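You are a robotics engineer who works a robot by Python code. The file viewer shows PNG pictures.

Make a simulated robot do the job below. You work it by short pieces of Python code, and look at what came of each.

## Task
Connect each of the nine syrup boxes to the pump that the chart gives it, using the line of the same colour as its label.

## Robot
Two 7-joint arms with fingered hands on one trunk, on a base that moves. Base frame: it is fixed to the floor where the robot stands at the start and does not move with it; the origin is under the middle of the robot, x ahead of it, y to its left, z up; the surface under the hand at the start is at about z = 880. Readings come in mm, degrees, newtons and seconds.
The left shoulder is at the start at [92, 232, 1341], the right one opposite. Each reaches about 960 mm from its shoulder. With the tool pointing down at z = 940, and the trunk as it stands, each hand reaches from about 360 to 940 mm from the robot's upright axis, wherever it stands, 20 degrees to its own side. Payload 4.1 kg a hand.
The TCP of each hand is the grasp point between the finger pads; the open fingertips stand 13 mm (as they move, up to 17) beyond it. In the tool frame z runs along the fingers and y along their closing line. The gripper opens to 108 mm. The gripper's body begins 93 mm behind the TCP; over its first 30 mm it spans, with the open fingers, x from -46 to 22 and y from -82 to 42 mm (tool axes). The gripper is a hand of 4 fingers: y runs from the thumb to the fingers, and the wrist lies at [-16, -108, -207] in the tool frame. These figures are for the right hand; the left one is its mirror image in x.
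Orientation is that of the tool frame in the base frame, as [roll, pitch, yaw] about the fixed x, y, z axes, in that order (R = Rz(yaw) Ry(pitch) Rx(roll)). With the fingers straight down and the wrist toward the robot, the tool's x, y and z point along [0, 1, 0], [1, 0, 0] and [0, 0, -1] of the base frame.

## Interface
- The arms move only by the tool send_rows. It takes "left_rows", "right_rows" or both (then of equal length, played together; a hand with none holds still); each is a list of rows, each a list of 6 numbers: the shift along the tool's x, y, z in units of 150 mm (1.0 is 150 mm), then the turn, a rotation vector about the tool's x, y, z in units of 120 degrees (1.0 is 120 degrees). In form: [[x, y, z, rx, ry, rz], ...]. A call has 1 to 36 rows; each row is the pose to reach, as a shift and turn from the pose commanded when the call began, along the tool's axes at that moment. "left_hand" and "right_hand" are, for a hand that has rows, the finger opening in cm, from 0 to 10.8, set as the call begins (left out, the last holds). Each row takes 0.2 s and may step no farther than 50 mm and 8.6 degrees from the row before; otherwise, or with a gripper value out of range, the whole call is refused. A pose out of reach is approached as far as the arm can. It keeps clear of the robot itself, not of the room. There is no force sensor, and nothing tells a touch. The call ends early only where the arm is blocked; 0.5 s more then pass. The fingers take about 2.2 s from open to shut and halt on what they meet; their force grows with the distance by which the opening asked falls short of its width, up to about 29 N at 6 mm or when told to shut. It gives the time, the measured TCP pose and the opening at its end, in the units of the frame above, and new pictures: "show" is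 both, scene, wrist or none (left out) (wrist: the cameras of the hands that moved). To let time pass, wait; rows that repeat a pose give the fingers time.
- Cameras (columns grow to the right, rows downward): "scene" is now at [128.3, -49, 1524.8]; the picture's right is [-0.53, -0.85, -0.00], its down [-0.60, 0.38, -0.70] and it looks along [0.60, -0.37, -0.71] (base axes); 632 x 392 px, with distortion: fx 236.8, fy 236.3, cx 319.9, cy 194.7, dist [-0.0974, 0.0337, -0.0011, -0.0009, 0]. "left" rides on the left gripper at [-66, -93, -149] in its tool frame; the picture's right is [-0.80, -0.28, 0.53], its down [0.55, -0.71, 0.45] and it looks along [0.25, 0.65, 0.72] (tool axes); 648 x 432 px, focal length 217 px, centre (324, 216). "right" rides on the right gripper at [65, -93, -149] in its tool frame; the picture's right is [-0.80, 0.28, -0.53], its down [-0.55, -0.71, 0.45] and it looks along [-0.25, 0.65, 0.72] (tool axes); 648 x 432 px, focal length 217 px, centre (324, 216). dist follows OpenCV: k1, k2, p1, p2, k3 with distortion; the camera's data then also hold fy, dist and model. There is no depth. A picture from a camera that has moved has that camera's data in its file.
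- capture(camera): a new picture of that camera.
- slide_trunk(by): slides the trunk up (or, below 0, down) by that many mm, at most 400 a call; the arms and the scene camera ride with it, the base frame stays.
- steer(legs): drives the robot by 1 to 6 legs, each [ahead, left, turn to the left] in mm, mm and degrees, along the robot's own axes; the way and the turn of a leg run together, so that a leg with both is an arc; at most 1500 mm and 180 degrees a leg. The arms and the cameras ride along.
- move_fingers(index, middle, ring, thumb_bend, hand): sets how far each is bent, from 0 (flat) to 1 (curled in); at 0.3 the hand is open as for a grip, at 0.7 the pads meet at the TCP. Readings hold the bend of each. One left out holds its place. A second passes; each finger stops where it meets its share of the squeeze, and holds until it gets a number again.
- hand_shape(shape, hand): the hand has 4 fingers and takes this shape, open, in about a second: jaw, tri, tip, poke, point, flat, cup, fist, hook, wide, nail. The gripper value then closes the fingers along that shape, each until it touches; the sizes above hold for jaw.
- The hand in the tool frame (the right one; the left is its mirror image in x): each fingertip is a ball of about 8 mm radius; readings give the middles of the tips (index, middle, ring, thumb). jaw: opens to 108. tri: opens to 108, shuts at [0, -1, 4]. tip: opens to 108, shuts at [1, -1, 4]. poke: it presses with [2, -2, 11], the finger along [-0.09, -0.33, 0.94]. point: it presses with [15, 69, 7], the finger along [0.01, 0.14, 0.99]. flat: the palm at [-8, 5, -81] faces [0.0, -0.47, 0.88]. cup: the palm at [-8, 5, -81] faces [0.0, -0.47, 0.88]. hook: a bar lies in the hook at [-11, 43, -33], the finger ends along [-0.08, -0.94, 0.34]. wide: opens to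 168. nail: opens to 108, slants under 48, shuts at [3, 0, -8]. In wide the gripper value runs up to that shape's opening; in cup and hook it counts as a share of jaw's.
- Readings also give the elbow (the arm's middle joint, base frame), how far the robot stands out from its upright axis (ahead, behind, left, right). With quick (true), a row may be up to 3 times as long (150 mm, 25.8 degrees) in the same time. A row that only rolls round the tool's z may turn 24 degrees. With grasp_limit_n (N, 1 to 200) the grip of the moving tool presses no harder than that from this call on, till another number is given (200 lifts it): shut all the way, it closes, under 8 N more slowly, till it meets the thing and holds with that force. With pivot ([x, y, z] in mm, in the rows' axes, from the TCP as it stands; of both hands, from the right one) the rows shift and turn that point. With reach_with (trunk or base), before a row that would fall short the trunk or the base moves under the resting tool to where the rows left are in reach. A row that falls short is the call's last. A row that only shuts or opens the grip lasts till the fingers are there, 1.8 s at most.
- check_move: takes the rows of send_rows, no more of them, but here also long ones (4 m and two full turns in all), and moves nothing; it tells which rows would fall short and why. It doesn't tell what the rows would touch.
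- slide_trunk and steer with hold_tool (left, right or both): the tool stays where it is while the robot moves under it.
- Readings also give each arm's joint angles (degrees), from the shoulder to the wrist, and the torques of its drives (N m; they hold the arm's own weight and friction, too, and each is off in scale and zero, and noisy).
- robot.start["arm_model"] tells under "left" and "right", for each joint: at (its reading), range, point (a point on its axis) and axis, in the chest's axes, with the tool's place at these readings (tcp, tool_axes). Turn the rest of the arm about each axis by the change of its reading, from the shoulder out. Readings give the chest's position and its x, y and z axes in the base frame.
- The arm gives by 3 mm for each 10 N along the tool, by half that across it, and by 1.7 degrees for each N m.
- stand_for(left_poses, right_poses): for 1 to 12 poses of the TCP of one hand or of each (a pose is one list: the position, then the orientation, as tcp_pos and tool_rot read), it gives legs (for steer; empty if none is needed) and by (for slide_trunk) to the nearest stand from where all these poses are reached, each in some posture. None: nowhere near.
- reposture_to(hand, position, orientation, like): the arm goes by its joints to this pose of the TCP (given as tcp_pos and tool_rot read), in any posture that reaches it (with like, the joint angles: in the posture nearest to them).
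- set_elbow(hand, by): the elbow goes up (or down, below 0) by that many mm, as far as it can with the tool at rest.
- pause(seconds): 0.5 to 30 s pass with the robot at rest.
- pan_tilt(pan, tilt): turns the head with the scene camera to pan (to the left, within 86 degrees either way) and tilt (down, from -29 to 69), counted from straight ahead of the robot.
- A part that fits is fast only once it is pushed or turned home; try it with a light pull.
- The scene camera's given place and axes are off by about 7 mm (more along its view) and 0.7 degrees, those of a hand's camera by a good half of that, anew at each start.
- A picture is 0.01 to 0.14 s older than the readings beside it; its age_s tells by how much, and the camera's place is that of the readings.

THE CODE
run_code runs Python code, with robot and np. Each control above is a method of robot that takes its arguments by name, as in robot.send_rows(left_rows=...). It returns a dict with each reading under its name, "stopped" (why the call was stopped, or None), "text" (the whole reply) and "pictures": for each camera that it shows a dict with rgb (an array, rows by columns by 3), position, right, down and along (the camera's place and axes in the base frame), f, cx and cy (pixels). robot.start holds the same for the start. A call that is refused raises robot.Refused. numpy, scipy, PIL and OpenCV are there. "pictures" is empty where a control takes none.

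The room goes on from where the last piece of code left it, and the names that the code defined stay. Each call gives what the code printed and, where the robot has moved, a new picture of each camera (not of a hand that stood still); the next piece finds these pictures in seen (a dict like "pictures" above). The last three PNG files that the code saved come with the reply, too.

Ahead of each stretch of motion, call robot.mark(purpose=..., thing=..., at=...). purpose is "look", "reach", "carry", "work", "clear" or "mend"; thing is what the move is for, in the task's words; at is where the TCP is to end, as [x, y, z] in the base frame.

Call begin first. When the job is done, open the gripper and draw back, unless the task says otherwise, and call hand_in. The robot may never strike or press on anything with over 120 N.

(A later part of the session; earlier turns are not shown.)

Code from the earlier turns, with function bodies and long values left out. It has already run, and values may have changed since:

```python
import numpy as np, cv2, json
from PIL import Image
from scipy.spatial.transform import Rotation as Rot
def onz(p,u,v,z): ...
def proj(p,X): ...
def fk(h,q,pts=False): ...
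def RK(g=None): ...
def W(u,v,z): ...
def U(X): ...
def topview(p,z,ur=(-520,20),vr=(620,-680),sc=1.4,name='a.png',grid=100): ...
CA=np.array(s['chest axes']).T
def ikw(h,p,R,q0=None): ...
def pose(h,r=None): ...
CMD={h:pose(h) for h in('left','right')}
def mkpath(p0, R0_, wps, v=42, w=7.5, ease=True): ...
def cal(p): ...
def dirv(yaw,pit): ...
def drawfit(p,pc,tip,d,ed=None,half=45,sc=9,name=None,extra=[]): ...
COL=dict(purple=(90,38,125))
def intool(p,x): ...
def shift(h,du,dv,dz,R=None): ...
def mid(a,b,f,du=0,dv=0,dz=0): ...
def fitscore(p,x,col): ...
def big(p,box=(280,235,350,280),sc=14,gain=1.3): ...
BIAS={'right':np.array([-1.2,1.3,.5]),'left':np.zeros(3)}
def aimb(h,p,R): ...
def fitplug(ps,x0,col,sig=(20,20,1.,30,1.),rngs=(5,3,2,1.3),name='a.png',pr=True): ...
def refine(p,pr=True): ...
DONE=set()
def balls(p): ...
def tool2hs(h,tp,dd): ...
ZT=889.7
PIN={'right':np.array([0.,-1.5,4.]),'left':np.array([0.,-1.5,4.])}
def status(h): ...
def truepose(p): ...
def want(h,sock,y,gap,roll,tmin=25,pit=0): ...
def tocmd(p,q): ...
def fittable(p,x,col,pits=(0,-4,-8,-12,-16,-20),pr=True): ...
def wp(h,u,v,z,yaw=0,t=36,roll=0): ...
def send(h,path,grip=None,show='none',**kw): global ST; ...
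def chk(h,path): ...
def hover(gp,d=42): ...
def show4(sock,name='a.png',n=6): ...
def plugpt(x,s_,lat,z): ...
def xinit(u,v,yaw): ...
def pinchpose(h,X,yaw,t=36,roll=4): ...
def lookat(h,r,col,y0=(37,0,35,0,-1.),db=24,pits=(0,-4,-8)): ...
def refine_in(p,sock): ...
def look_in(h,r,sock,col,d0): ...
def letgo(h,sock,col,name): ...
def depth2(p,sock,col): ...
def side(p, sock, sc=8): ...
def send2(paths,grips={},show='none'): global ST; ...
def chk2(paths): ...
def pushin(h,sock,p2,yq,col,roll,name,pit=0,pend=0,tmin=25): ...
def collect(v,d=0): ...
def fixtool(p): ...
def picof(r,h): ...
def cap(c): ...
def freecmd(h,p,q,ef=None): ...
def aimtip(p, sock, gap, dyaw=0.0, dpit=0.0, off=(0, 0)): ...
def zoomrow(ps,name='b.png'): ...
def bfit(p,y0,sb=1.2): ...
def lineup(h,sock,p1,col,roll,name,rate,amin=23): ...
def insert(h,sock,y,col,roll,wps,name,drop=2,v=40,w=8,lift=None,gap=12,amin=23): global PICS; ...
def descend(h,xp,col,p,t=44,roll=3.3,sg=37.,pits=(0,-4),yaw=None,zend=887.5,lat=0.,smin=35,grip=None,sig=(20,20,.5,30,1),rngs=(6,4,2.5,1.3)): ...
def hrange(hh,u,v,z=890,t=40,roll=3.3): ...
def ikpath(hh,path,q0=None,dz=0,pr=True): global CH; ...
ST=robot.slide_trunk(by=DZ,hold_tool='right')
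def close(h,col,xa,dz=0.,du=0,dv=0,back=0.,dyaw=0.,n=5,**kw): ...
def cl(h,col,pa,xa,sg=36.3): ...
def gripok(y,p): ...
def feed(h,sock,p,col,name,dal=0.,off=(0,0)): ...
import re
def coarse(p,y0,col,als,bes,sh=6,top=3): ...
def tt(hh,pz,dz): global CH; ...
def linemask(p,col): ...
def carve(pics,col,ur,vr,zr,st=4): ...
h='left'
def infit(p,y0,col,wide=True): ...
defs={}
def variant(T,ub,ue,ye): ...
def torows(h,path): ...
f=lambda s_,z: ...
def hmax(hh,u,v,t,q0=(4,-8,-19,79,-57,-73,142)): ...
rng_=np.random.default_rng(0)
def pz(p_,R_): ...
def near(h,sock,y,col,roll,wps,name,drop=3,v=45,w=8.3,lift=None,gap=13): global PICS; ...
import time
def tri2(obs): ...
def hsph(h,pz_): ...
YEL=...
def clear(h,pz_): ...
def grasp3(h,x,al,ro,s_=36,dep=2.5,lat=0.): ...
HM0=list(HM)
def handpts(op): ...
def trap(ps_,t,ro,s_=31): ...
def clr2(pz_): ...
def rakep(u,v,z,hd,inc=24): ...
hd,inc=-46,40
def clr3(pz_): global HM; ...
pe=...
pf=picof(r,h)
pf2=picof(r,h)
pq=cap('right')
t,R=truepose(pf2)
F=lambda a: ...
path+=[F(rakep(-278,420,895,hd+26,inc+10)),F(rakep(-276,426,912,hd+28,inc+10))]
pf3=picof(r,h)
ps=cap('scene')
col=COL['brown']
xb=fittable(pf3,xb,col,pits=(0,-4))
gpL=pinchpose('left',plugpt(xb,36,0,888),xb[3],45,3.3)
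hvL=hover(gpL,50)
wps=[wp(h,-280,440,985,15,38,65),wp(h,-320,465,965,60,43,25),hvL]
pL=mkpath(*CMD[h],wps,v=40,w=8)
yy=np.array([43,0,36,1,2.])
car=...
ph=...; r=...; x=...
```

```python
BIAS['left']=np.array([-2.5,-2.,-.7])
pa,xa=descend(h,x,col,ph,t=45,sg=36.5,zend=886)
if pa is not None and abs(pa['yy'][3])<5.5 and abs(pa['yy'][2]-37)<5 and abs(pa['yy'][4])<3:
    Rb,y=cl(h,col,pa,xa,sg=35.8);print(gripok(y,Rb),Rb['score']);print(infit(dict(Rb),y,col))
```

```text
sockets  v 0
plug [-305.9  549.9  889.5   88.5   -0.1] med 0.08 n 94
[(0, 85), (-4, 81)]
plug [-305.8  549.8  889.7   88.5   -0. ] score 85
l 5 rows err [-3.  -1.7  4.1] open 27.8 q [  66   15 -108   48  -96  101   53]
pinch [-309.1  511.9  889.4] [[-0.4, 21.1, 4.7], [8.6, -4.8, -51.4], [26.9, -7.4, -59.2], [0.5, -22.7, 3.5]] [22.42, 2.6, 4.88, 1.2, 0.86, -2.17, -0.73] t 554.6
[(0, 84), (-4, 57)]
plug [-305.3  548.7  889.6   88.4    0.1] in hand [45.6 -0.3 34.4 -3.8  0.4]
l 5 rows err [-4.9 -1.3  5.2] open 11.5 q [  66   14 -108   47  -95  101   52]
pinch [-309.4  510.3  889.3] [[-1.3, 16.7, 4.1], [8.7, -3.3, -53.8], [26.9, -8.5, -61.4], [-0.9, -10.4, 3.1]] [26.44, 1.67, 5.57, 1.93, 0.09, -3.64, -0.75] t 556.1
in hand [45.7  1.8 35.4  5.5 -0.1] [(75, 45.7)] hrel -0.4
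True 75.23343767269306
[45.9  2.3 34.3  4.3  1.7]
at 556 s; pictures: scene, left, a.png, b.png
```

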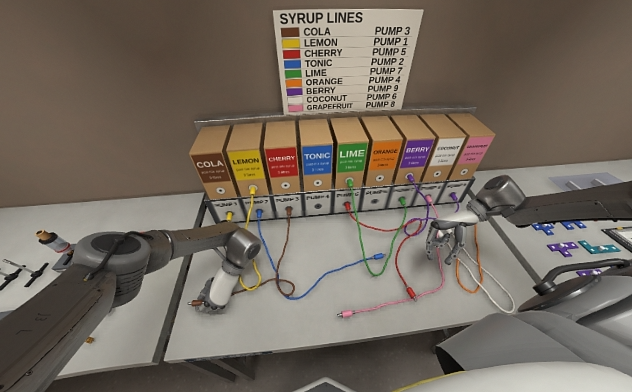

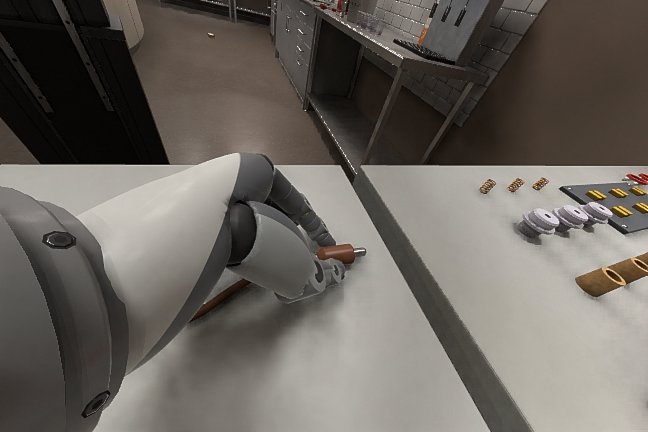

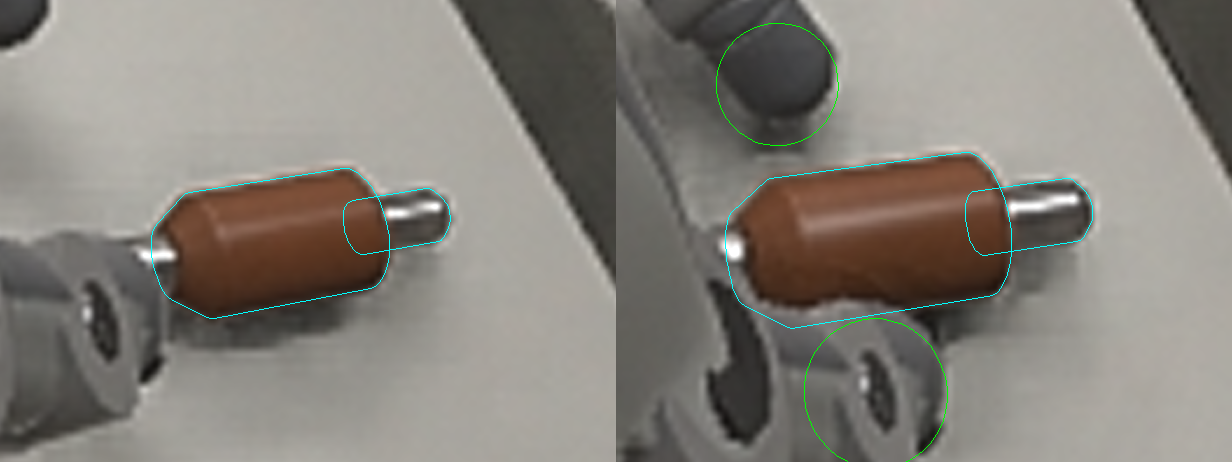

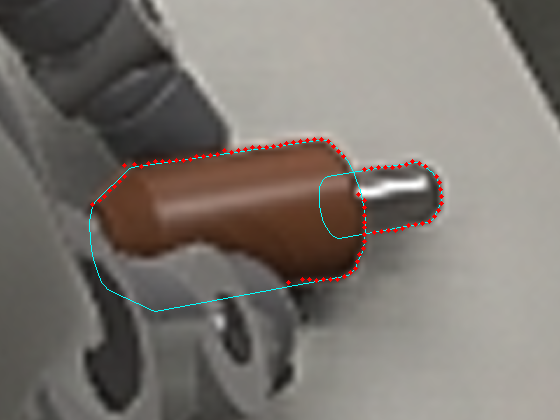

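```python
t,R=truepose(Rb);print([U(t+R@np.array(a)) for a in Rb['tips'][[0,3]]],np.degrees(np.arcsin(-(R[:,1])[2])),np.degrees(np.arcsin(-(CMD[h][1][:,1])[2])))
t,R=truepose(pa);print([U(t+R@np.array(a)) for a in pa['tips'][[0,3]]])
import linecache
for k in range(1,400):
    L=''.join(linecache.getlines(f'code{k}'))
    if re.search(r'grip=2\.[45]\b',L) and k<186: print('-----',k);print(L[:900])
```

```text
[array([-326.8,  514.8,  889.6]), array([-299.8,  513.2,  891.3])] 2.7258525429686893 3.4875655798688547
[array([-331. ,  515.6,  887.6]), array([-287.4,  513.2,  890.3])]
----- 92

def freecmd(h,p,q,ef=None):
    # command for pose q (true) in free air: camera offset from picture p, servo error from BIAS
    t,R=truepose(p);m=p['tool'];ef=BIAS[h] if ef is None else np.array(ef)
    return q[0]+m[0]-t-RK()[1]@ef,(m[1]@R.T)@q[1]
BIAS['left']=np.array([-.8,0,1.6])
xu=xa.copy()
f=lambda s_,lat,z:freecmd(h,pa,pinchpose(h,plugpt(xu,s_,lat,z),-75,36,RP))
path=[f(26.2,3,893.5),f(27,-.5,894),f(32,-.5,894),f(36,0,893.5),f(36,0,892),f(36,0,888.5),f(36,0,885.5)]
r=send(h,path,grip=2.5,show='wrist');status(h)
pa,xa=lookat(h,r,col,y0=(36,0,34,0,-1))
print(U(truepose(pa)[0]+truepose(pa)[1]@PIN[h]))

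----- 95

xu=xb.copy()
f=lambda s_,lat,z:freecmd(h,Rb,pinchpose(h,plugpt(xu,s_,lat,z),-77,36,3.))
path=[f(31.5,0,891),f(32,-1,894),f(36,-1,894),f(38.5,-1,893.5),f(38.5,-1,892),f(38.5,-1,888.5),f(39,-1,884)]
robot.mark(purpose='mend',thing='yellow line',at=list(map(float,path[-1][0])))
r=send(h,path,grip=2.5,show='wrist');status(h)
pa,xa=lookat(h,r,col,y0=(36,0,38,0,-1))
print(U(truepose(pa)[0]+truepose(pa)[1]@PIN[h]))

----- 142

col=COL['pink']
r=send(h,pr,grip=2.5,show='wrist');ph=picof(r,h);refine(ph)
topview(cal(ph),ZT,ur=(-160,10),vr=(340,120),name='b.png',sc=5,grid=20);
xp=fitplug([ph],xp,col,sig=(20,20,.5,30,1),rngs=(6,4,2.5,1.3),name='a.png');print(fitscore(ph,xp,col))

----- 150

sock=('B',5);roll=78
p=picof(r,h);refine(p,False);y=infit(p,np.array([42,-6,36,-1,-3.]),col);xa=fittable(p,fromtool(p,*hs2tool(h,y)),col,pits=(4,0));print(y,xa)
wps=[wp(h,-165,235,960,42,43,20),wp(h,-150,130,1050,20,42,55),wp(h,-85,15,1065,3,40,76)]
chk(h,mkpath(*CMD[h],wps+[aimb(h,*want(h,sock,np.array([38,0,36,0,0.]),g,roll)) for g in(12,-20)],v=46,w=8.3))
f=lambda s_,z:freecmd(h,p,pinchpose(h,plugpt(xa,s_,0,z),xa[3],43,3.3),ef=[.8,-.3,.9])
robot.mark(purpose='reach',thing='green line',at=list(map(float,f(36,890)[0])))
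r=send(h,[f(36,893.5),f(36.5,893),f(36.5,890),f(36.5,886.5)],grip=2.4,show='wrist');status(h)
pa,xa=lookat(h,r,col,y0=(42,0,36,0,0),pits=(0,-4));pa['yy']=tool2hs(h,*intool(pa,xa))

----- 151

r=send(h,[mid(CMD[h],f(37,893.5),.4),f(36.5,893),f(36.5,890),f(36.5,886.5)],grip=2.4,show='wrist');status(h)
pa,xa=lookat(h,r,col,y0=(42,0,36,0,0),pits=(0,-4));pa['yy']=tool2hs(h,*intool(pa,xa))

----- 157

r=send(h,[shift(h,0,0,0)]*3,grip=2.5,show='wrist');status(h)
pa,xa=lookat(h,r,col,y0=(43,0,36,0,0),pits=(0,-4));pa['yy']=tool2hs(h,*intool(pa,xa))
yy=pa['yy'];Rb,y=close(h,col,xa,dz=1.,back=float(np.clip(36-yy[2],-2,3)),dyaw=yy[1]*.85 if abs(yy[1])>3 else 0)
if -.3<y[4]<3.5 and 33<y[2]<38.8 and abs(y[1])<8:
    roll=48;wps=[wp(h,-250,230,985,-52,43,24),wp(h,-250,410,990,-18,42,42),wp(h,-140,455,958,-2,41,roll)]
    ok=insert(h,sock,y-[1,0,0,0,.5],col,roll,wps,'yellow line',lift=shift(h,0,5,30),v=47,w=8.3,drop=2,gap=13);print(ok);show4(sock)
at 556 s; pictures: none, as the robot has not moved
```

```python
ax=dirv(xa[3],0);Rr=Rot.from_rotvec(ax*np.radians(3.)).as_matrix()
c0=CMD[h];R2=Rr@c0[1]
if -R2[2,1]>-c0[1][2,1]: R2=Rr.T@c0[1]
c=(c0[0]+c0[1]@PIN[h]-R2@PIN[h]+c0[1][:,1]*2.5-ax*.8,R2)
r=send(h,[c]*3,grip=2.5,show='wrist');status(h)
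pa,xa=lookat(h,r,col,y0=(45,0,35,1,0),pits=(0,-4));pa['yy']=tool2hs(h,*intool(pa,xa));print(pa['yy'])
t,R=truepose(pa);print([U(t+R@np.array(a)) for a in pa['tips'][[0,3]]])
yy=pa['yy'];Rb,y=close(h,col,xa,dz=1.,back=float(np.clip(35.8-yy[2],-2,3)));print(infit(dict(Rb),y,col))
t,R=truepose(Rb);print([U(t+R@np.array(a)) for a in Rb['tips'][[0,3]]])
```

```text
l 3 rows err [-0.9 -0.3  4.5] open 27.9 q [  66   13 -108   45  -95  102   50]
pinch [-307.9  510.5  888.4] [[-1.8, 19.7, 3.3], [9.1, -4.6, -52.7], [26.9, -8.5, -61.4], [-0.3, -12.4, 1.2]] [22.62, 0.39, 5.42, 2.19, 1.64, -2.44, -0.94] t 557.3
[(0, 75), (-4, 48)]
plug [-316.2  546.4  889.7   89.2    0. ] in hand [45.4  0.4 34.1  7.1  1.8]
[45.4  0.4 34.1  7.1  1.8]
[array([-329.3,  513.4,  889.5]), array([-297.3,  510.1,  890.3])]
l 5 rows err [-0.9 -0.8  3.7] open 19.6 q [  66   13 -108   45  -95  102   50]
pinch [-308.   508.3  888.6] [[-2.2, 14.7, 3.3], [8.7, -3.4, -63.2], [27.0, -3.5, -71.0], [-0.6, -12.0, 1.4]] [21.54, 0.04, 6.08, 3.89, 2.51, -1.35, -0.86] t 559.1
in hand [44.9  0.7 34.5  3.3  1.2] [(71, 44.9)] hrel -0.2
[44.8  0.4 33.5  2.4  2.8]
[array([-325.3,  511.7,  890.2]), array([-298.6,  508.6,  890.8])]
at 559 s; pictures: scene, left, a.png, b.png
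```

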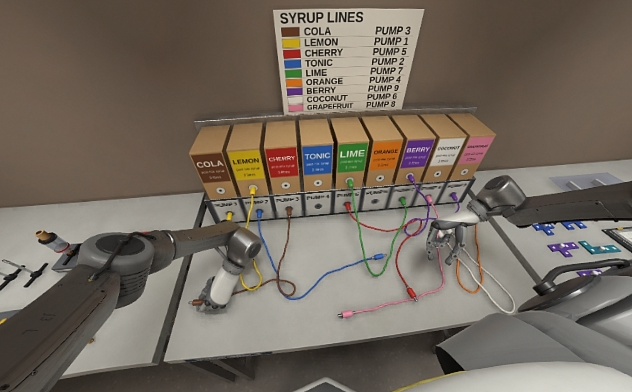

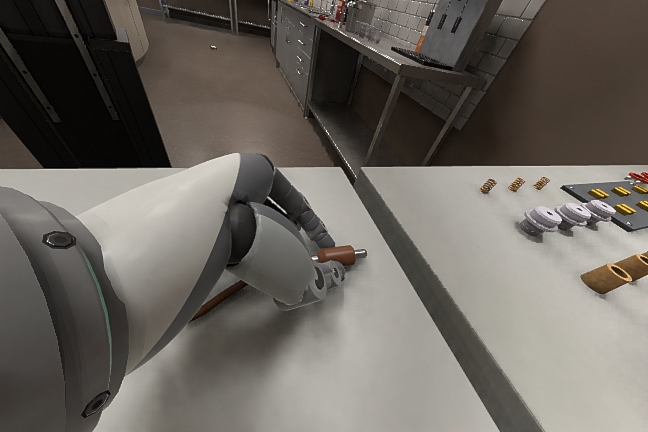

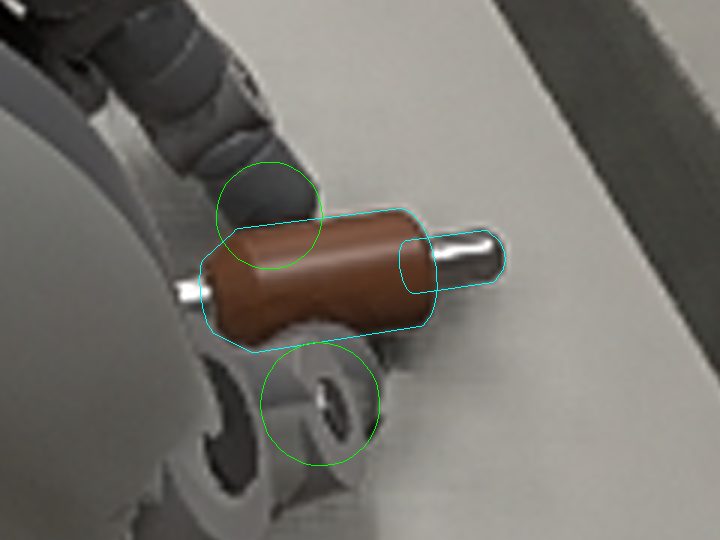

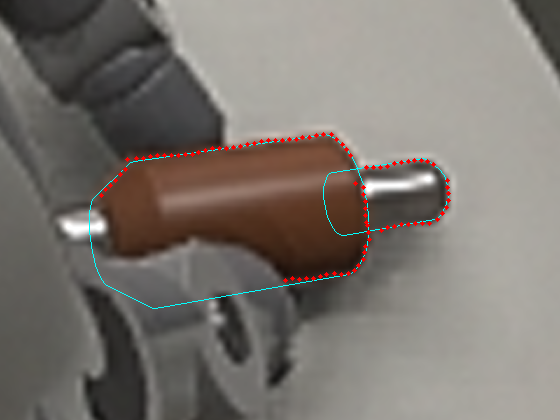

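```python
OFF=(0,0)
_feed0=feed
def feed(h,sock,p,col,name,dal=0.,off=None): return _feed0(h,sock,p,col,name,dal,OFF if off is None else off)
y=infit(Rb,y,col);sock=('B',1);name='brown line plug to the COLA box';OFF=(-.5,-.5);BIAS['left']=np.array([-1.,-2.5,-.5])
wps=[wp(h,-270,500,960,68,44,24),wp(h,-205,483,1025,36,43,52),wp(h,-120,458,1058,9,42,80)]
ok=insert(h,sock,y,col,88,wps,name,lift=shift(h,0,0,25),v=46,w=8.4,drop=3,gap=12);print(ok);show4(sock)
```

```text
l 18 rows err [-2.1 -2.2 -1.8] open 14.7 q [  89   38 -126   68 -143  -23   62]
sockets B1 B3 v [0.22, 0.62, -0.2, -0.09, 0.05, -0.03]
t 563.1 y [29.7 -3.2 35.1  3.4 -1.5] score [(63, 29.7), (58, 30.1), (44, 37.4)] tip off [-10.6   2.9   2.7] [12.2  4. ]
   tips [[-2.1, 14.7, 4.1], [-1.0, -9.7, 1.8]] rate -3.0
l 4 rows err [-1.5 -0.8  0.6] open 0.0 q [  88   30 -132   49 -154  -49   71]
sockets B1 v [-0.11, 0.42, -0.03, -0.03, -0.01, 0.01]
t 565.7 y [24.9 -2.9 31.2  2.4 -1.1] score [(14, 22.8), (25, 24.9), (19, 24.0)] tip off [-12.3  -0.    1. ] [ 0.2 -0.3]
False
at 566 s; pictures: scene, left, a.png
```

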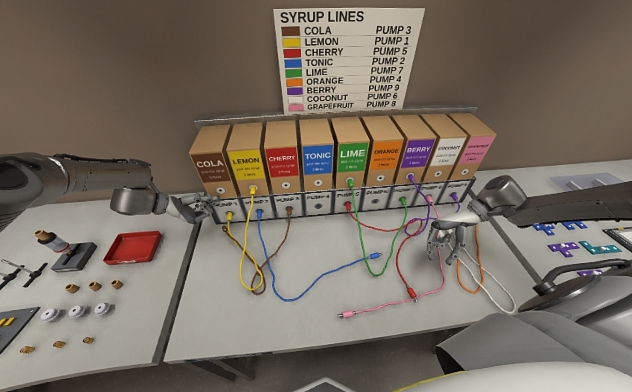

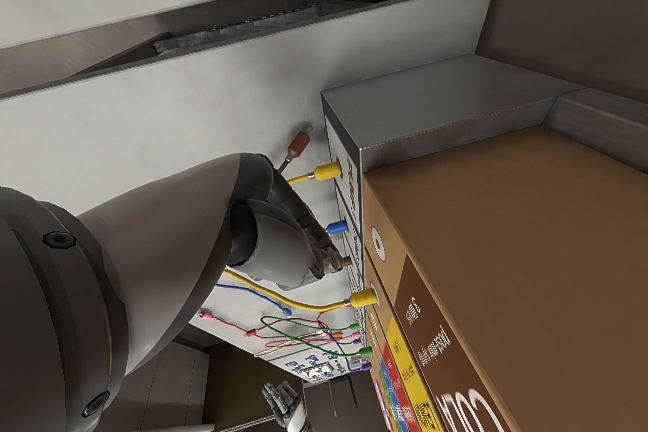

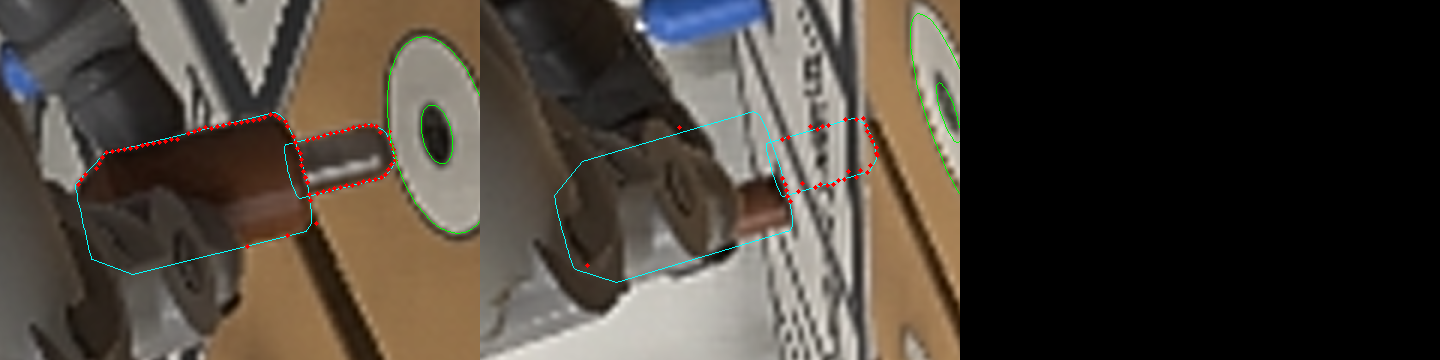

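```python
time.sleep(1.5)
p=cap('left');ps=cap('scene');pq=cap('right');DONE.discard(('B',1));refine(p);refine(pq)
topview(cal(ps),ZT,ur=(-400,30),vr=(620,120),sc=2,name='a.png',grid=50);
Image.fromarray(big(p,(230,90,390,250),6,1.2)).save('b.png')
Image.fromarray(pq['rgb'][30:140,290:410]).resize((1200,1100),Image.BICUBIC).save('c.png')
```

```text
sockets B1 v [-0.11, 0.41, -0.03, -0.03, -0.01, 0.01]
sockets P4 B1 B3 B4 B6 v [-0.05, -0.0, -0.35, 0.04, 0.01, -0.06]
at 566 s; pictures: a.png, b.png, c.png
```

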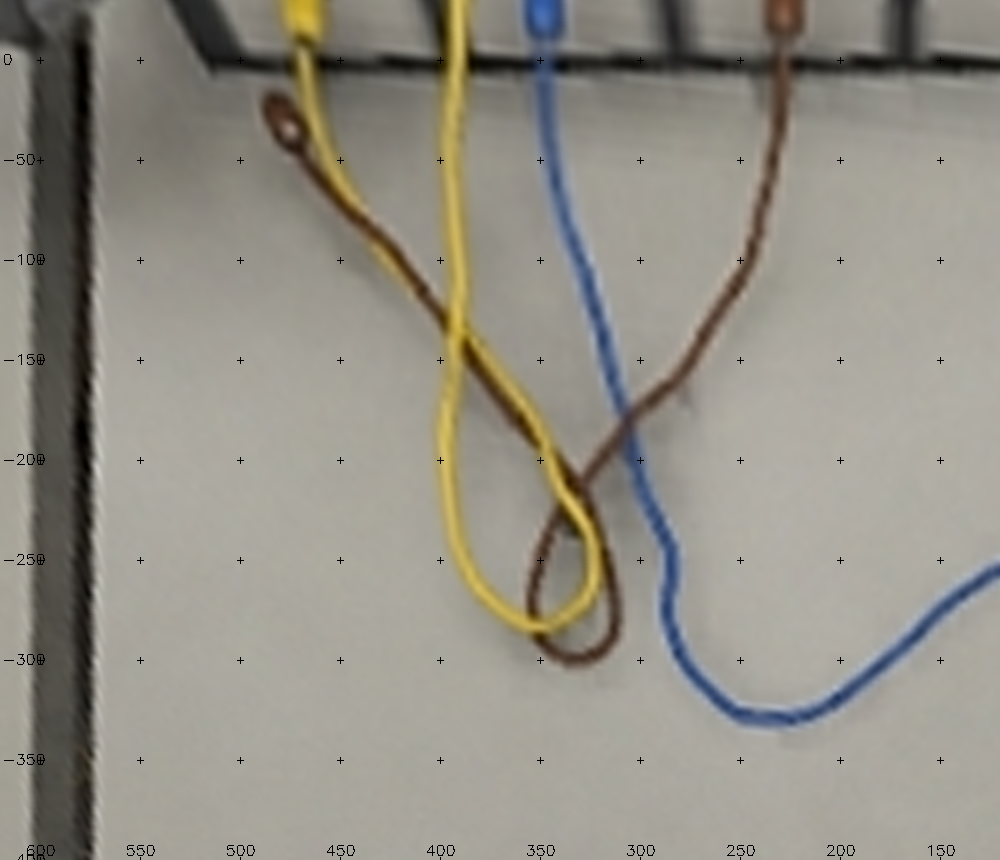

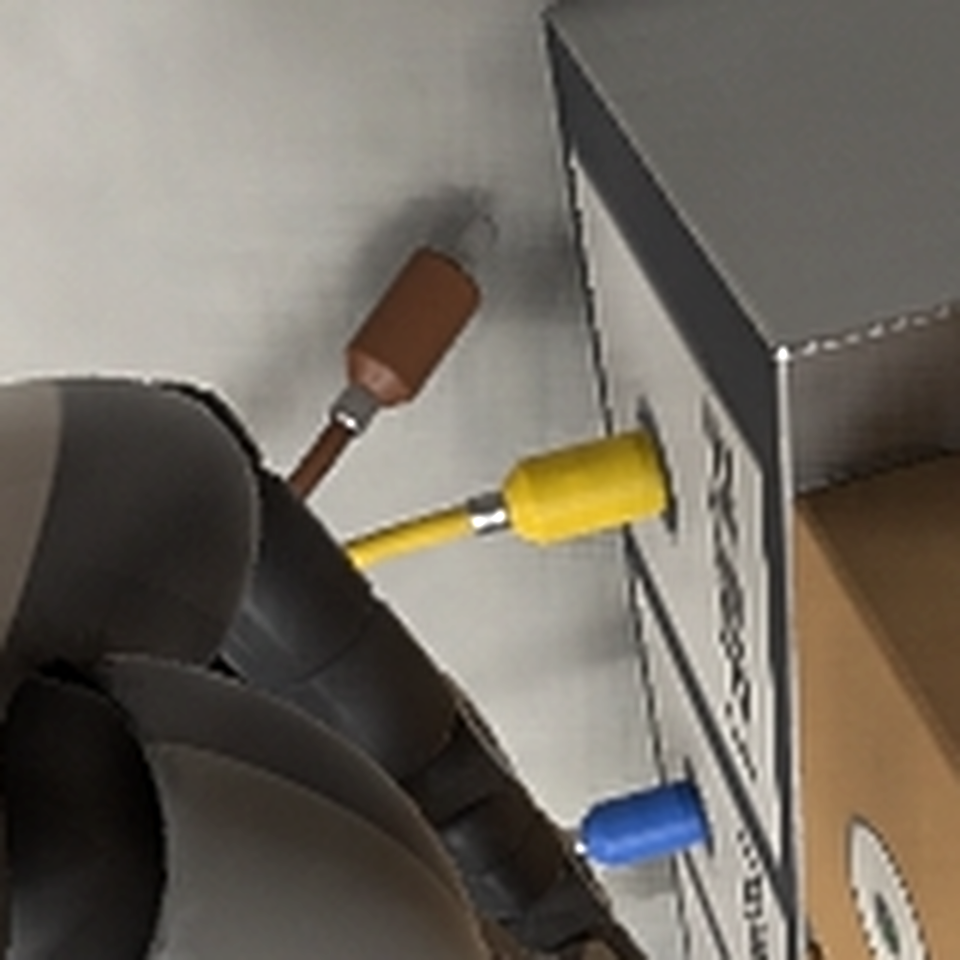

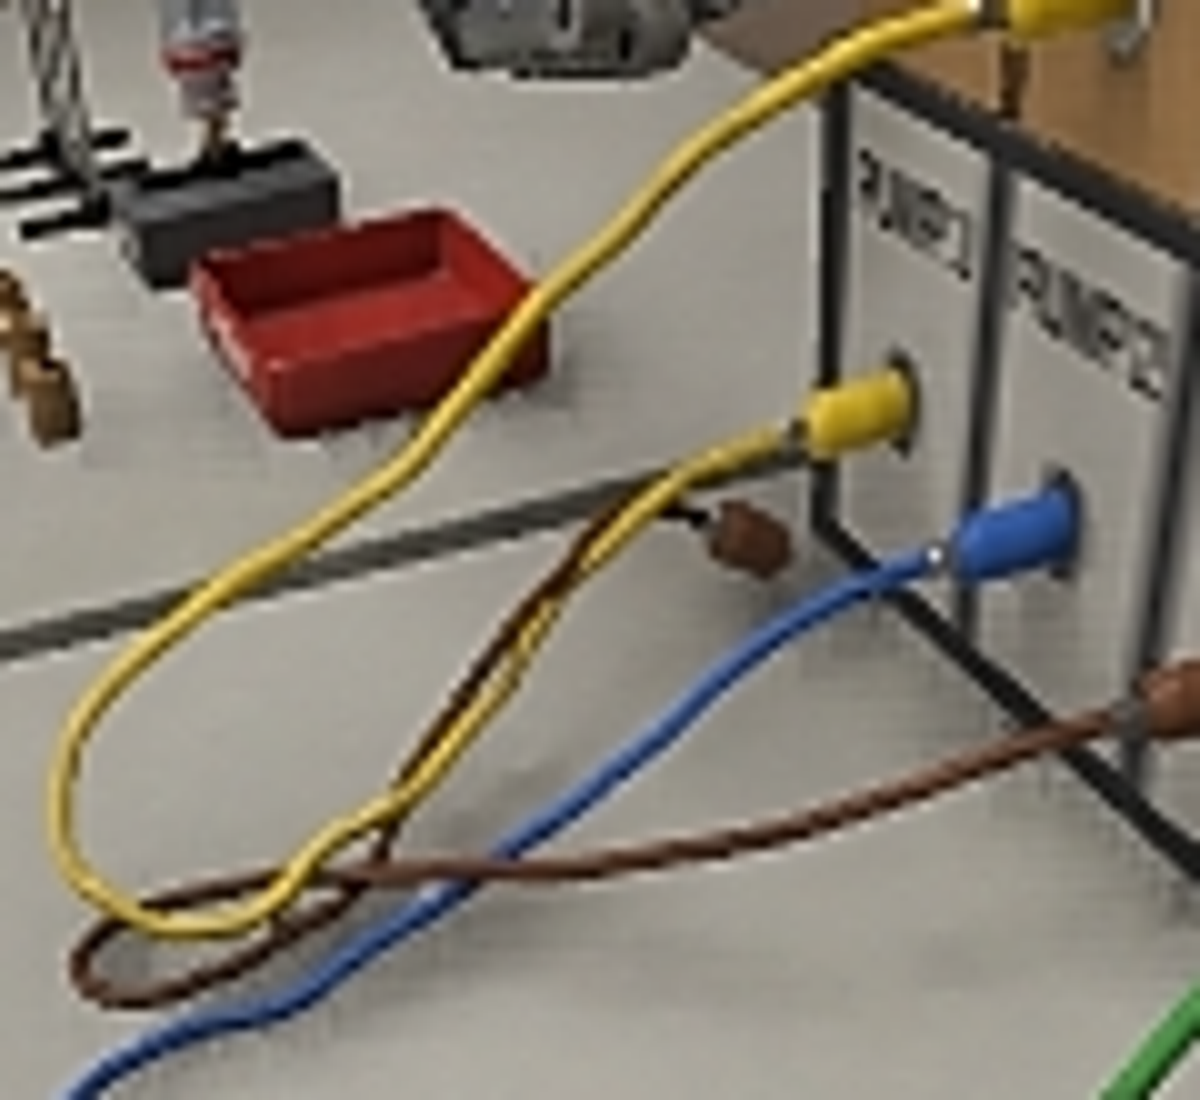

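```python
xl=fitplug([p,pq],np.array([-20,484,884,27,-33.]),col,sig=(10,10,4,15,12),rngs=(6,4,2.5,1.5,1.3),name='a.png')
HM=[(c,r_+(4 if k in(1,2,3) else 0)) for k,(c,r_) in enumerate(HM0)]
YEL[5:9]=[(-80,442,935,3),(-100,432,929,3),(-120,418,925,3),(-140,400,918,3)]
yy=np.array([44,0,35.5,.5,2.5]);eB=want('left',('B',1),yy,12,115);eB2=want('left',('B',1),yy,-22,115);print(clear('left',eB),clear('left',eB2))
def allsol(hh,pz_,n=50):
    RG=np.array(robot.start['arm_model'][hh]['range']);sols=[]
    for k in range(n):
        q,e,m=ikw(hh,*pz_,list(rng_.uniform(RG[:,0]*.8,RG[:,1]*.8)))
        if e<2 and not any(np.abs(q-s_).max()<12 for s_ in sols): sols.append(q);print('  ',np.round(q).astype(int),round(e,1),round(m))
    return sols
for al,ro in[(45,55),(45,65)]:
    g=grasp3('left',xl,al,ro,s_=35.5,dep=2.5);print(al,ro,clear('left',g));sols=allsol('left',g,30)
    car=mkpath(*g,[(g[0]+RK()[1]@np.array([-8,12,22.]),g[1]),mid(g,eB,.55,du=-22,dv=22),eB,eB2],v=30,w=7)
    print([clear('left',a)['yel'][0] for a in car])
    for s_ in sols: ikpath('left',car,q0=list(s_))
print('B1');allsol('left',eB,30);
```

```text
plug [-19.8 485.2 887.6  27.2 -32.7] med 0.08 n 98
{'table': (118, 8), 'rack': (39, 5), 'yel': (65, 7)} {'table': (118, 8), 'rack': (5, 5), 'yel': (58, 7)}
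45 55 {'table': (1, 5), 'rack': (24, 1), 'yel': (-2, 1)}
   [ 64 -17  70  32 -50 -72 134] 0.0 6
   [ 64  21 -82  30 -86  59 -25] 0.0 28
   [ 61 -16  57  34 -40 -75 136] 0.0 7
   [ 64 -19  88  55 124  74 -71] 0.0 4
[5, 16, 25, 29, 28, 30, 34, 42, 54, 64, 67, 65, 59, 58]
max err 11 bad rows [2, 3] min margin 2 last [37, 10, 2, 64, 78, -70, 126]
max err 0 bad rows [] min margin 33 last [43, 27, -48, 42, -39, 50, -87]
max err 11 bad rows [2, 3] min margin 2 last [37, 10, 2, 64, 78, -70, 126]
max err 29 bad rows [1, 2, 3, 4] min margin 2 last [73, -9, 133, 57, 155, 95, -117]
45 65 {'table': (0, 5), 'rack': (25, 0), 'yel': (2, 1)}
   [ 60  25 -76  35 -85  54 -23] 0.0 33
   [ 66 -17  80  38 -47 -70 130] 0.0 6
   [ 61 -17  66  40 -37 -74 133] 0.0 6
   [ 71 -19 110  60 122  68 -78] 0.0 4
   [ 44  -3   1  50  14 -83 156] 0.0 16
   [ 53 -15  41  43 -19 -79 139] 0.0 8
   [ 48 -11  24  46  -5 -82 146] 0.0 12
   [ 65 -20  97  59 129  73 -74] 0.0 3
[10, 19, 28, 26, 26, 29, 37, 50, 61, 66, 65, 59, 58]
max err 0 bad rows [] min margin 37 last [43, 27, -48, 42, -39, 50, -87]
max err 0 bad rows [] min margin 2 last [37, 11, 0, 64, 79, -69, 126]
max err 0 bad rows [] min margin 2 last [37, 11, 0, 64, 79, -69, 126]
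max err 15 bad rows [1, 2, 3] min margin 2 last [73, -9, 133, 57, 155, 95, -117]
max err 0 bad rows [] min margin 2 last [37, 11, 0, 64, 79, -69, 126]
max err 0 bad rows [] min margin 2 last [37, 11, 0, 64, 79, -69, 126]
max err 0 bad rows [] min margin 2 last [37, 11, 0, 64, 79, -69, 126]
max err 15 bad rows [1, 2, 3] min margin 2 last [73, -9, 133, 57, 155, 95, -117]
B1
   [  76   35 -120   52 -133  -48   65] 0.0 27
   [ 34  27 -25  74 101 -51 130] 0.0 42
   [ 76 -10 116  58 -15 -99  79] 0.0 13
   [ 36  26 -32  50 -59  53 -79] 0.0 48
   [ 39  31 -47  52 -42  46 -84] 0.0 50
   [ 31  10   1  74  77 -71 130] 0.0 33
at 566 s; pictures: a.png
```

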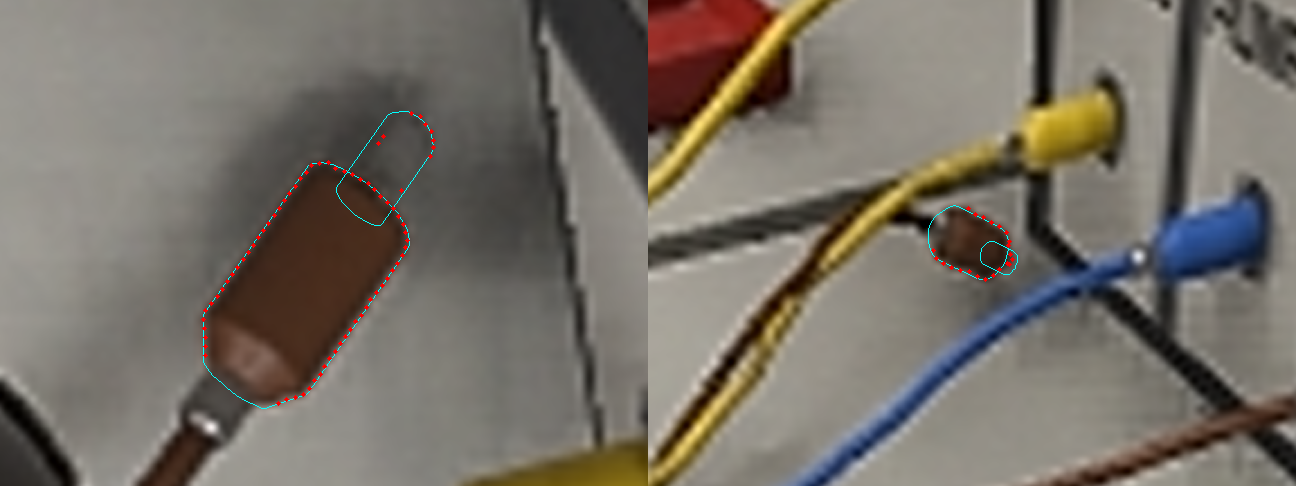

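```python
x0=xl.copy();c0=proj(cal(p),W(*xl[:3]));x0[:3]=U(onz(cal(p),*c0,884.3))
xl=fitplug([p],x0,col,sig=(10,10,.3,3,2),rngs=(2.5,1.5,1.3),name=None)
g=grasp3('left',xl,44,60,s_=35.5,dep=2.5,lat=-.5);hv=hover(g,38)
path=mkpath(*CMD[h],[mid(CMD[h],aimb(h,*hv),.45,du=-35,dv=15),aimb(h,*hv)],v=30,w=6.5)
car=mkpath(*g,[(g[0]+RK()[1]@np.array([-8,12,22.]),g[1]),mid(g,eB,.55,du=-22,dv=22),eB,eB2],v=30,w=7)
print([min(v[0] for v in clear(h,a).values()) for a in path]);chk(h,path+[mid(hv,g,.5),g]+car);o=ikpath(h,path+[g]+car);print([a[2] for a in o[::2]])
```

```text
plug [-19.5 483.6 884.3  27.4 -32. ] med 0.06 n 77
[39, 52, 64, 61, 53, 45, 39, 36, 28, 24, 23]
26 left hand would fall short: row 8, 9, 10, 11, 12, 13, 14, 15, 16 (row 8: joint 3, 5 at its end (1 is at the shoulder); short by 8.0 mm and 4.0 degrees; another posture of the arm reaches the last pose; with reach_with the robot looks for a place from which the rows are in reach)
max err 173 bad rows [4, 5, 6, 7, 8, 9, 10, 11, 12, 13, 14, 15, 16] min margin 2 last [76, 30, -121, 41, -135, -52, 72]
[[89, 28, -139, 48, -148, -50, 70], [93, 30, -144, 59, -145, -40, 74], [95, 28, -145, 66, -151, -30, 87], [96, 23, -145, 67, -162, -24, 109], [96, 14, -145, 63, -162, -26, 129], [96, 10, -145, 58, -162, -30, 139], [92, 7, -145, 48, -162, -35, 142], [94, 15, -145, 58, -162, -26, 128], [91, 24, -145, 61, -146, -26, 100], [86, 32, -138, 60, -136, -32, 80], [82, 37, -128, 60, -134, -39, 70], [76, 35, -120, 51, -133, -48, 66], [76, 30, -121, 41, -135, -52, 72]]
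at 566 s; pictures: scene
```

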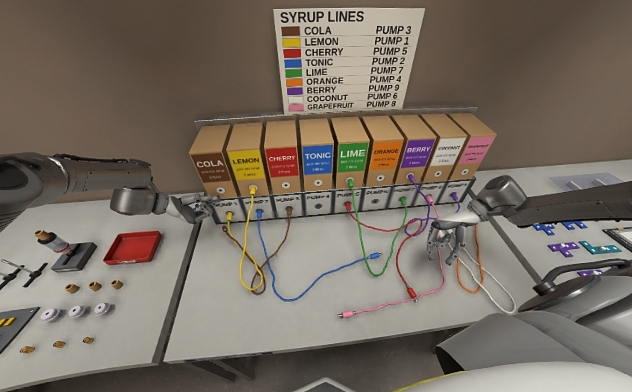

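```python
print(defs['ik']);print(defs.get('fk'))
g=grasp3('left',xl,44,65,s_=35.5,dep=2.5,lat=-.5);hv=hover(g,38);print(clear('left',g))
car=mkpath(*g,[(g[0]+RK()[1]@np.array([-8,12,22.]),g[1]),mid(g,eB,.55,du=-22,dv=22),eB,eB2],v=30,w=7)
o=ikpath('left',[hv,g]+car,q0=[44,-3,1,50,14,-83,156])
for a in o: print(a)
```

```text
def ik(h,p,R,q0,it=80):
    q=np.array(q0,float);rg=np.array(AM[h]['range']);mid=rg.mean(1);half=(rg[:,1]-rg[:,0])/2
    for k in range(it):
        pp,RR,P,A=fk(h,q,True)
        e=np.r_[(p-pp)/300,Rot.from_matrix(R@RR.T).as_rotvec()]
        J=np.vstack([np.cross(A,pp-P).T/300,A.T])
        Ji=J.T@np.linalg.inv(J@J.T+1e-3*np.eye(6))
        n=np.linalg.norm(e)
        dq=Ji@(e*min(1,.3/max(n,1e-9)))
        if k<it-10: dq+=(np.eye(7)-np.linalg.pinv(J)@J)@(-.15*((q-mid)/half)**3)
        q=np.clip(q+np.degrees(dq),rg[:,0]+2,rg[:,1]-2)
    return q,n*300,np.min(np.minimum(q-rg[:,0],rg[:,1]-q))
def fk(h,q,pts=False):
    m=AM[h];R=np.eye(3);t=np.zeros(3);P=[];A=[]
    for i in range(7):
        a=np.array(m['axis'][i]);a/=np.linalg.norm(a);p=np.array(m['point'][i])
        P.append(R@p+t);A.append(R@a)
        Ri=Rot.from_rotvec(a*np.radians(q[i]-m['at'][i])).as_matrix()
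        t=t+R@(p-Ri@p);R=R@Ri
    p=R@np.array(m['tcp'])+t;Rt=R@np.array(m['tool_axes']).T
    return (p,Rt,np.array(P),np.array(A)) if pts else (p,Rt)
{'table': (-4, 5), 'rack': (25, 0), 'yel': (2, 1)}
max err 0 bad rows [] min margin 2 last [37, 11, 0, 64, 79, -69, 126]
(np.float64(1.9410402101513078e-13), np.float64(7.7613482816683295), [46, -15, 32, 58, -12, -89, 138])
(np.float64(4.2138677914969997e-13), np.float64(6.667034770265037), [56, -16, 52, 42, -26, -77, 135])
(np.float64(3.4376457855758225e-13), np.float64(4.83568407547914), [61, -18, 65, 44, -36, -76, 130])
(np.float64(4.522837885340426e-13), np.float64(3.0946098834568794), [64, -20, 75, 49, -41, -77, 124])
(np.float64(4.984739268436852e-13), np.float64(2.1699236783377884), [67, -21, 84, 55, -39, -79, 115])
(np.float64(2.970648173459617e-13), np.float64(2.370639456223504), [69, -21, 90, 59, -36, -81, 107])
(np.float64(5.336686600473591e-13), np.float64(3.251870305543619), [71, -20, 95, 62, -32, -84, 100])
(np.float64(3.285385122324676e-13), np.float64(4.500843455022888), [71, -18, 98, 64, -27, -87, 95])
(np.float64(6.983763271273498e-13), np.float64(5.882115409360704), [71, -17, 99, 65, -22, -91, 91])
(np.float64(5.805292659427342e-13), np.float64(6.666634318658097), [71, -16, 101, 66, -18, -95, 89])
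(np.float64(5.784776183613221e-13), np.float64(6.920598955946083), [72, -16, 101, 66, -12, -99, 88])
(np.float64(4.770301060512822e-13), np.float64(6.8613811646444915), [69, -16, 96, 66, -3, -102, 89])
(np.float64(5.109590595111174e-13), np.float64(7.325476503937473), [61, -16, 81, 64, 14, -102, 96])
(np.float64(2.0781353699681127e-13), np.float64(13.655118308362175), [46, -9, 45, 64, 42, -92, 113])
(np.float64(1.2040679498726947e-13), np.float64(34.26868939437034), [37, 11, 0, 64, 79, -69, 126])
at 566 s; pictures: none, as the robot has not moved
```

```python
def fkw(hh,q): p_,R_=fk(hh,q);return (CA@p_+np.array(ST['chest position']),CA@R_)
def simrep(hh,A,B,like,qA=None):
    qA=ikw(hh,*A,list(ST[hh+'_joint angles']))[0] if qA is None else qA;qB=ikw(hh,*B,like)[0];out=[]
    for f_ in np.linspace(0,1,11):
        a=fkw(hh,qA*(1-f_)+qB*f_);c=clear(hh,a);out.append((U(a[0]).round().astype(int).tolist(),c['rack'][0],c['table'][0],c['yel'][0]))
    print(np.round(qA),np.round(qB));print(out);return qB
g=grasp3('left',xl,44,60,s_=35.5,dep=2.5,lat=-.5);hv=hover(g,38)
A=wp(h,-170,500,1075,0,40,78);B=(hv[0]+RK()[1]@np.array([-90,30,110.]),mid(A,hv,.6)[1])
qB=simrep('left',A,B,[65,28,-85,50,-85,50,-20])
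```

```text
[  96.   51. -137.   90. -127.  -16.   35.] [ 58.  58. -75.  86. -92.  47. -15.]
[([-170, 503, 1073], 160, 153, 146), ([-155, 495, 1065], 144, 146, 130), ([-143, 490, 1059], 132, 140, 118), ([-134, 488, 1053], 123, 136, 109), ([-129, 488, 1048], 117, 132, 103), ([-126, 490, 1043], 114, 128, 100), ([-127, 493, 1039], 113, 125, 99), ([-131, 498, 1036], 116, 123, 102), ([-139, 502, 1035], 122, 123, 108), ([-149, 507, 1035], 131, 124, 117), ([-161, 513, 1038], 142, 128, 128)]
at 566 s; pictures: none, as the robot has not moved
```

```python
def repo(hh,B,like):
    global ST
    a=pz(*B);r=robot.reposture_to(hand=hh,position=a[:3],orientation=a[3:],like=[float(v) for v in like]);ST=r;CMD[hh]=B
    print('repo err',(pose(hh)[0]-B[0])@RK()[1],'q',np.round(r[hh+'_joint angles']).astype(int),r['stopped'],'t',r['time_s']);return r
robot.mark(purpose='mend',thing='dropped brown plug',at=list(map(float,g[0])))
r=send(h,mkpath(*CMD[h],[A],v=35,w=6),grip=2.8)
r=repo(h,B,qB)
path=mkpath(*CMD[h],[aimb(h,*hv)],v=30,w=6.5)
car=mkpath(*g,[(g[0]+RK()[1]@np.array([-8,12,22.]),g[1]),mid(g,eB,.55,du=-22,dv=22),eB,eB2],v=30,w=7)
if chk(h,path+[mid(hv,g,.5),g]+car):
    r=send(h,path,show='wrist');ph=picof(r,h);refine_in(ph,('P',1));print(ph.get('v'))
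    x=fitplug([ph],xl,col,sig=(10,10,.5,3,2),rngs=(5,3,2,1.3),name='a.png');print(fitscore(ph,x,col),tool2hs(h,*intool(ph,x)),ph['tips'].tolist())
    Image.fromarray(ph['rgb']).resize((1296,864),Image.BICUBIC).save('b.png')
```

```text
l 6 rows err [-3.1 -0.5 -1.9] open 28.5 q [  93   56 -129   94 -141  -10   44]
repo err [-0.4  0.3 -0.7] q [ 57  58 -74  87 -92  47 -15] None t 569.6
22 every row is in reach
l 7 rows err [-1.  -0.6  1.7] open 28.5 q [ 62  33 -78  48 -89  57 -16]
[ 0.4  2.1 -1.3 -0.2  0.1  0. ]
plug [-17.5 480.6 884.5  27.5 -30.1] med 0.07 n 91
78.14793413824964 [ 42.8  -1.4  60.3   2.3 -31.1] [[-0.7, 21.9, 4.2], [9.2, -4.1, -51.1], [27.0, -8.2, -59.8], [1.0, -23.5, 3.0]]
at 571 s; pictures: scene, left, a.png, b.png
```

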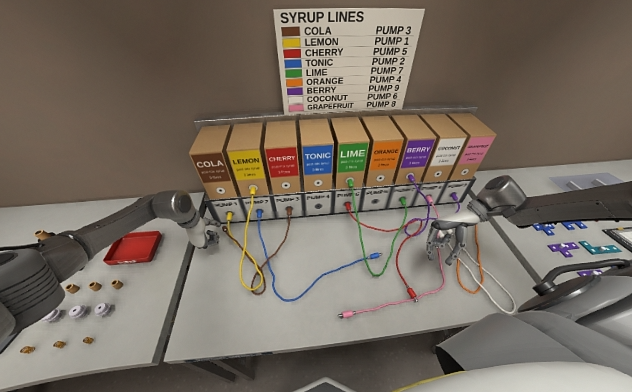

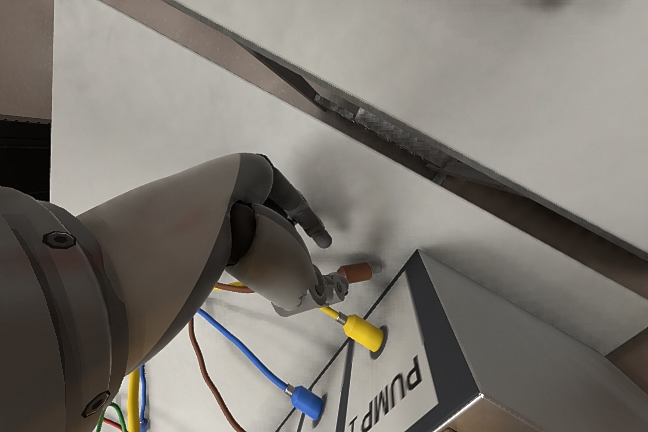

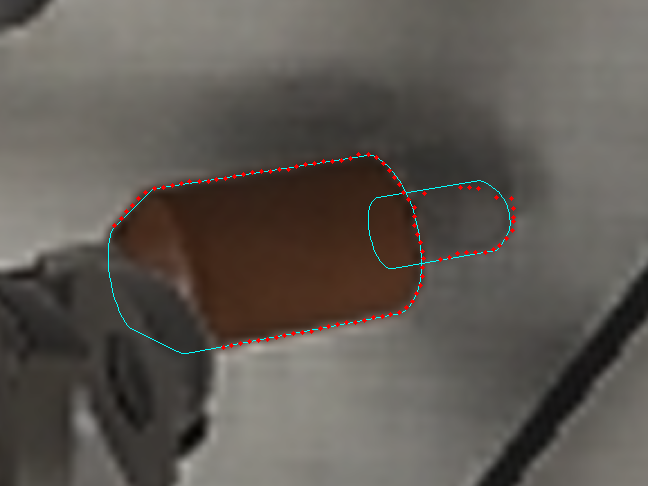

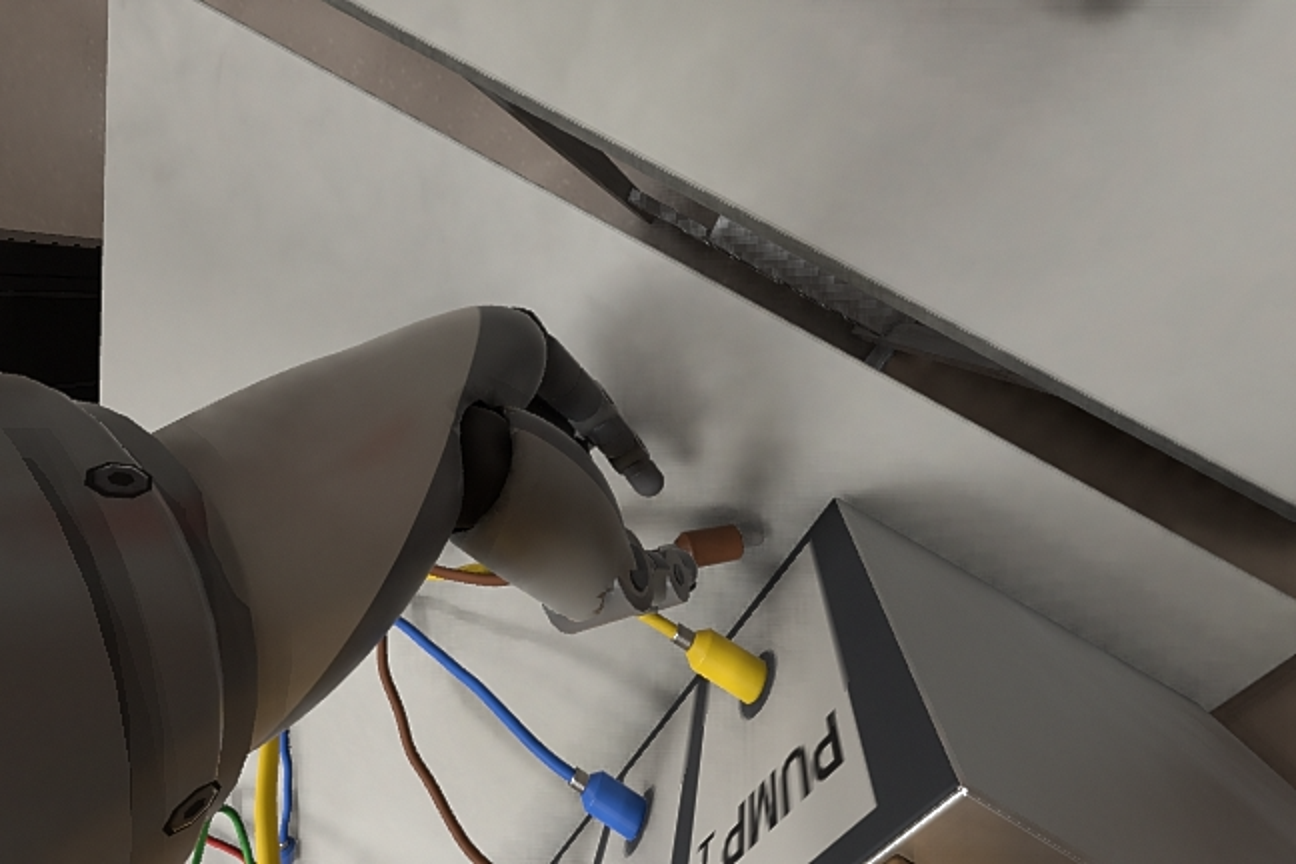

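```python
BRN=np.array([U(W(*x[:3])-dirv(*x[3:5])*s_) for s_ in(45,55,65)]+[(-80,447,924),(-92,438,929),(-105,430,932),(-118,419,930),(-130,408,927)],float)
def cordclr(pz_): return [round((np.linalg.norm(BRN-c,axis=1)).min()-r_-2.5) for c,r_ in hsph('left',pz_)[10:15]]
for al in(40,44): g=grasp3('left',x,al,60,s_=35.5,dep=2.5,lat=-.5);print(al,cordclr(g),clear('left',g))
g=grasp3('left',x,42,60,s_=35.5,dep=2.5,lat=-.5);g8=grasp3('left',x,42,60,s_=38,dep=-6,lat=-.5)
path=mkpath(*CMD[h],[tocmd(ph,g8)],v=12,w=5)
r=send(h,path,show='wrist');pa=picof(r,h);refine_in(pa,('P',1));status(h)
xa=fitplug([pa],x,col,sig=(10,10,.5,3,2),rngs=(5,3,2,1.3),name=None);print(fitscore(pa,xa,col),tool2hs(h,*intool(pa,xa)))
pq=cap('right');refine(pq)
Image.fromarray(np.hstack([drawfit(pa,cal(pa),W(*xa[:3]),dirv(*xa[3:]),half=60,sc=7,extra=balls(pa))[:630],np.array(Image.fromarray(pq['rgb'][55:108,335:405]).resize((840,630),Image.BICUBIC))])).save('a.png')
```

```text
40 [25, 25, 23, 19, 34] {'table': (-5, 5), 'rack': (24, 0), 'yel': (-3, 1)}
44 [22, 21, 21, 16, 29] {'table': (-5, 5), 'rack': (24, 0), 'yel': (-3, 1)}
l 5 rows err [-0.3  0.1  1.5] open 28.6 q [ 61  26 -77  38 -88  56 -24]
pinch [-49.1 471.3 906.2] [[-0.7, 21.9, 4.2], [9.2, -4.1, -51.1], [27.0, -8.2, -59.8], [1.0, -23.5, 3.0]] [35.84, 7.18, 5.78, 3.36, 1.27, -0.14, -0.43] t 572.7
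plug [-17.8 480.3 884.5  27.2 -29.6] med 0.07 n 96
84.06925680034023 [42.1 -0.8 37.3 -0.5 -5.8]
sockets P4 B1 B3 B4 B6 v [-0.1, -0.12, -0.35, 0.04, 0.01, -0.07]
at 573 s; pictures: scene, left, a.png
```

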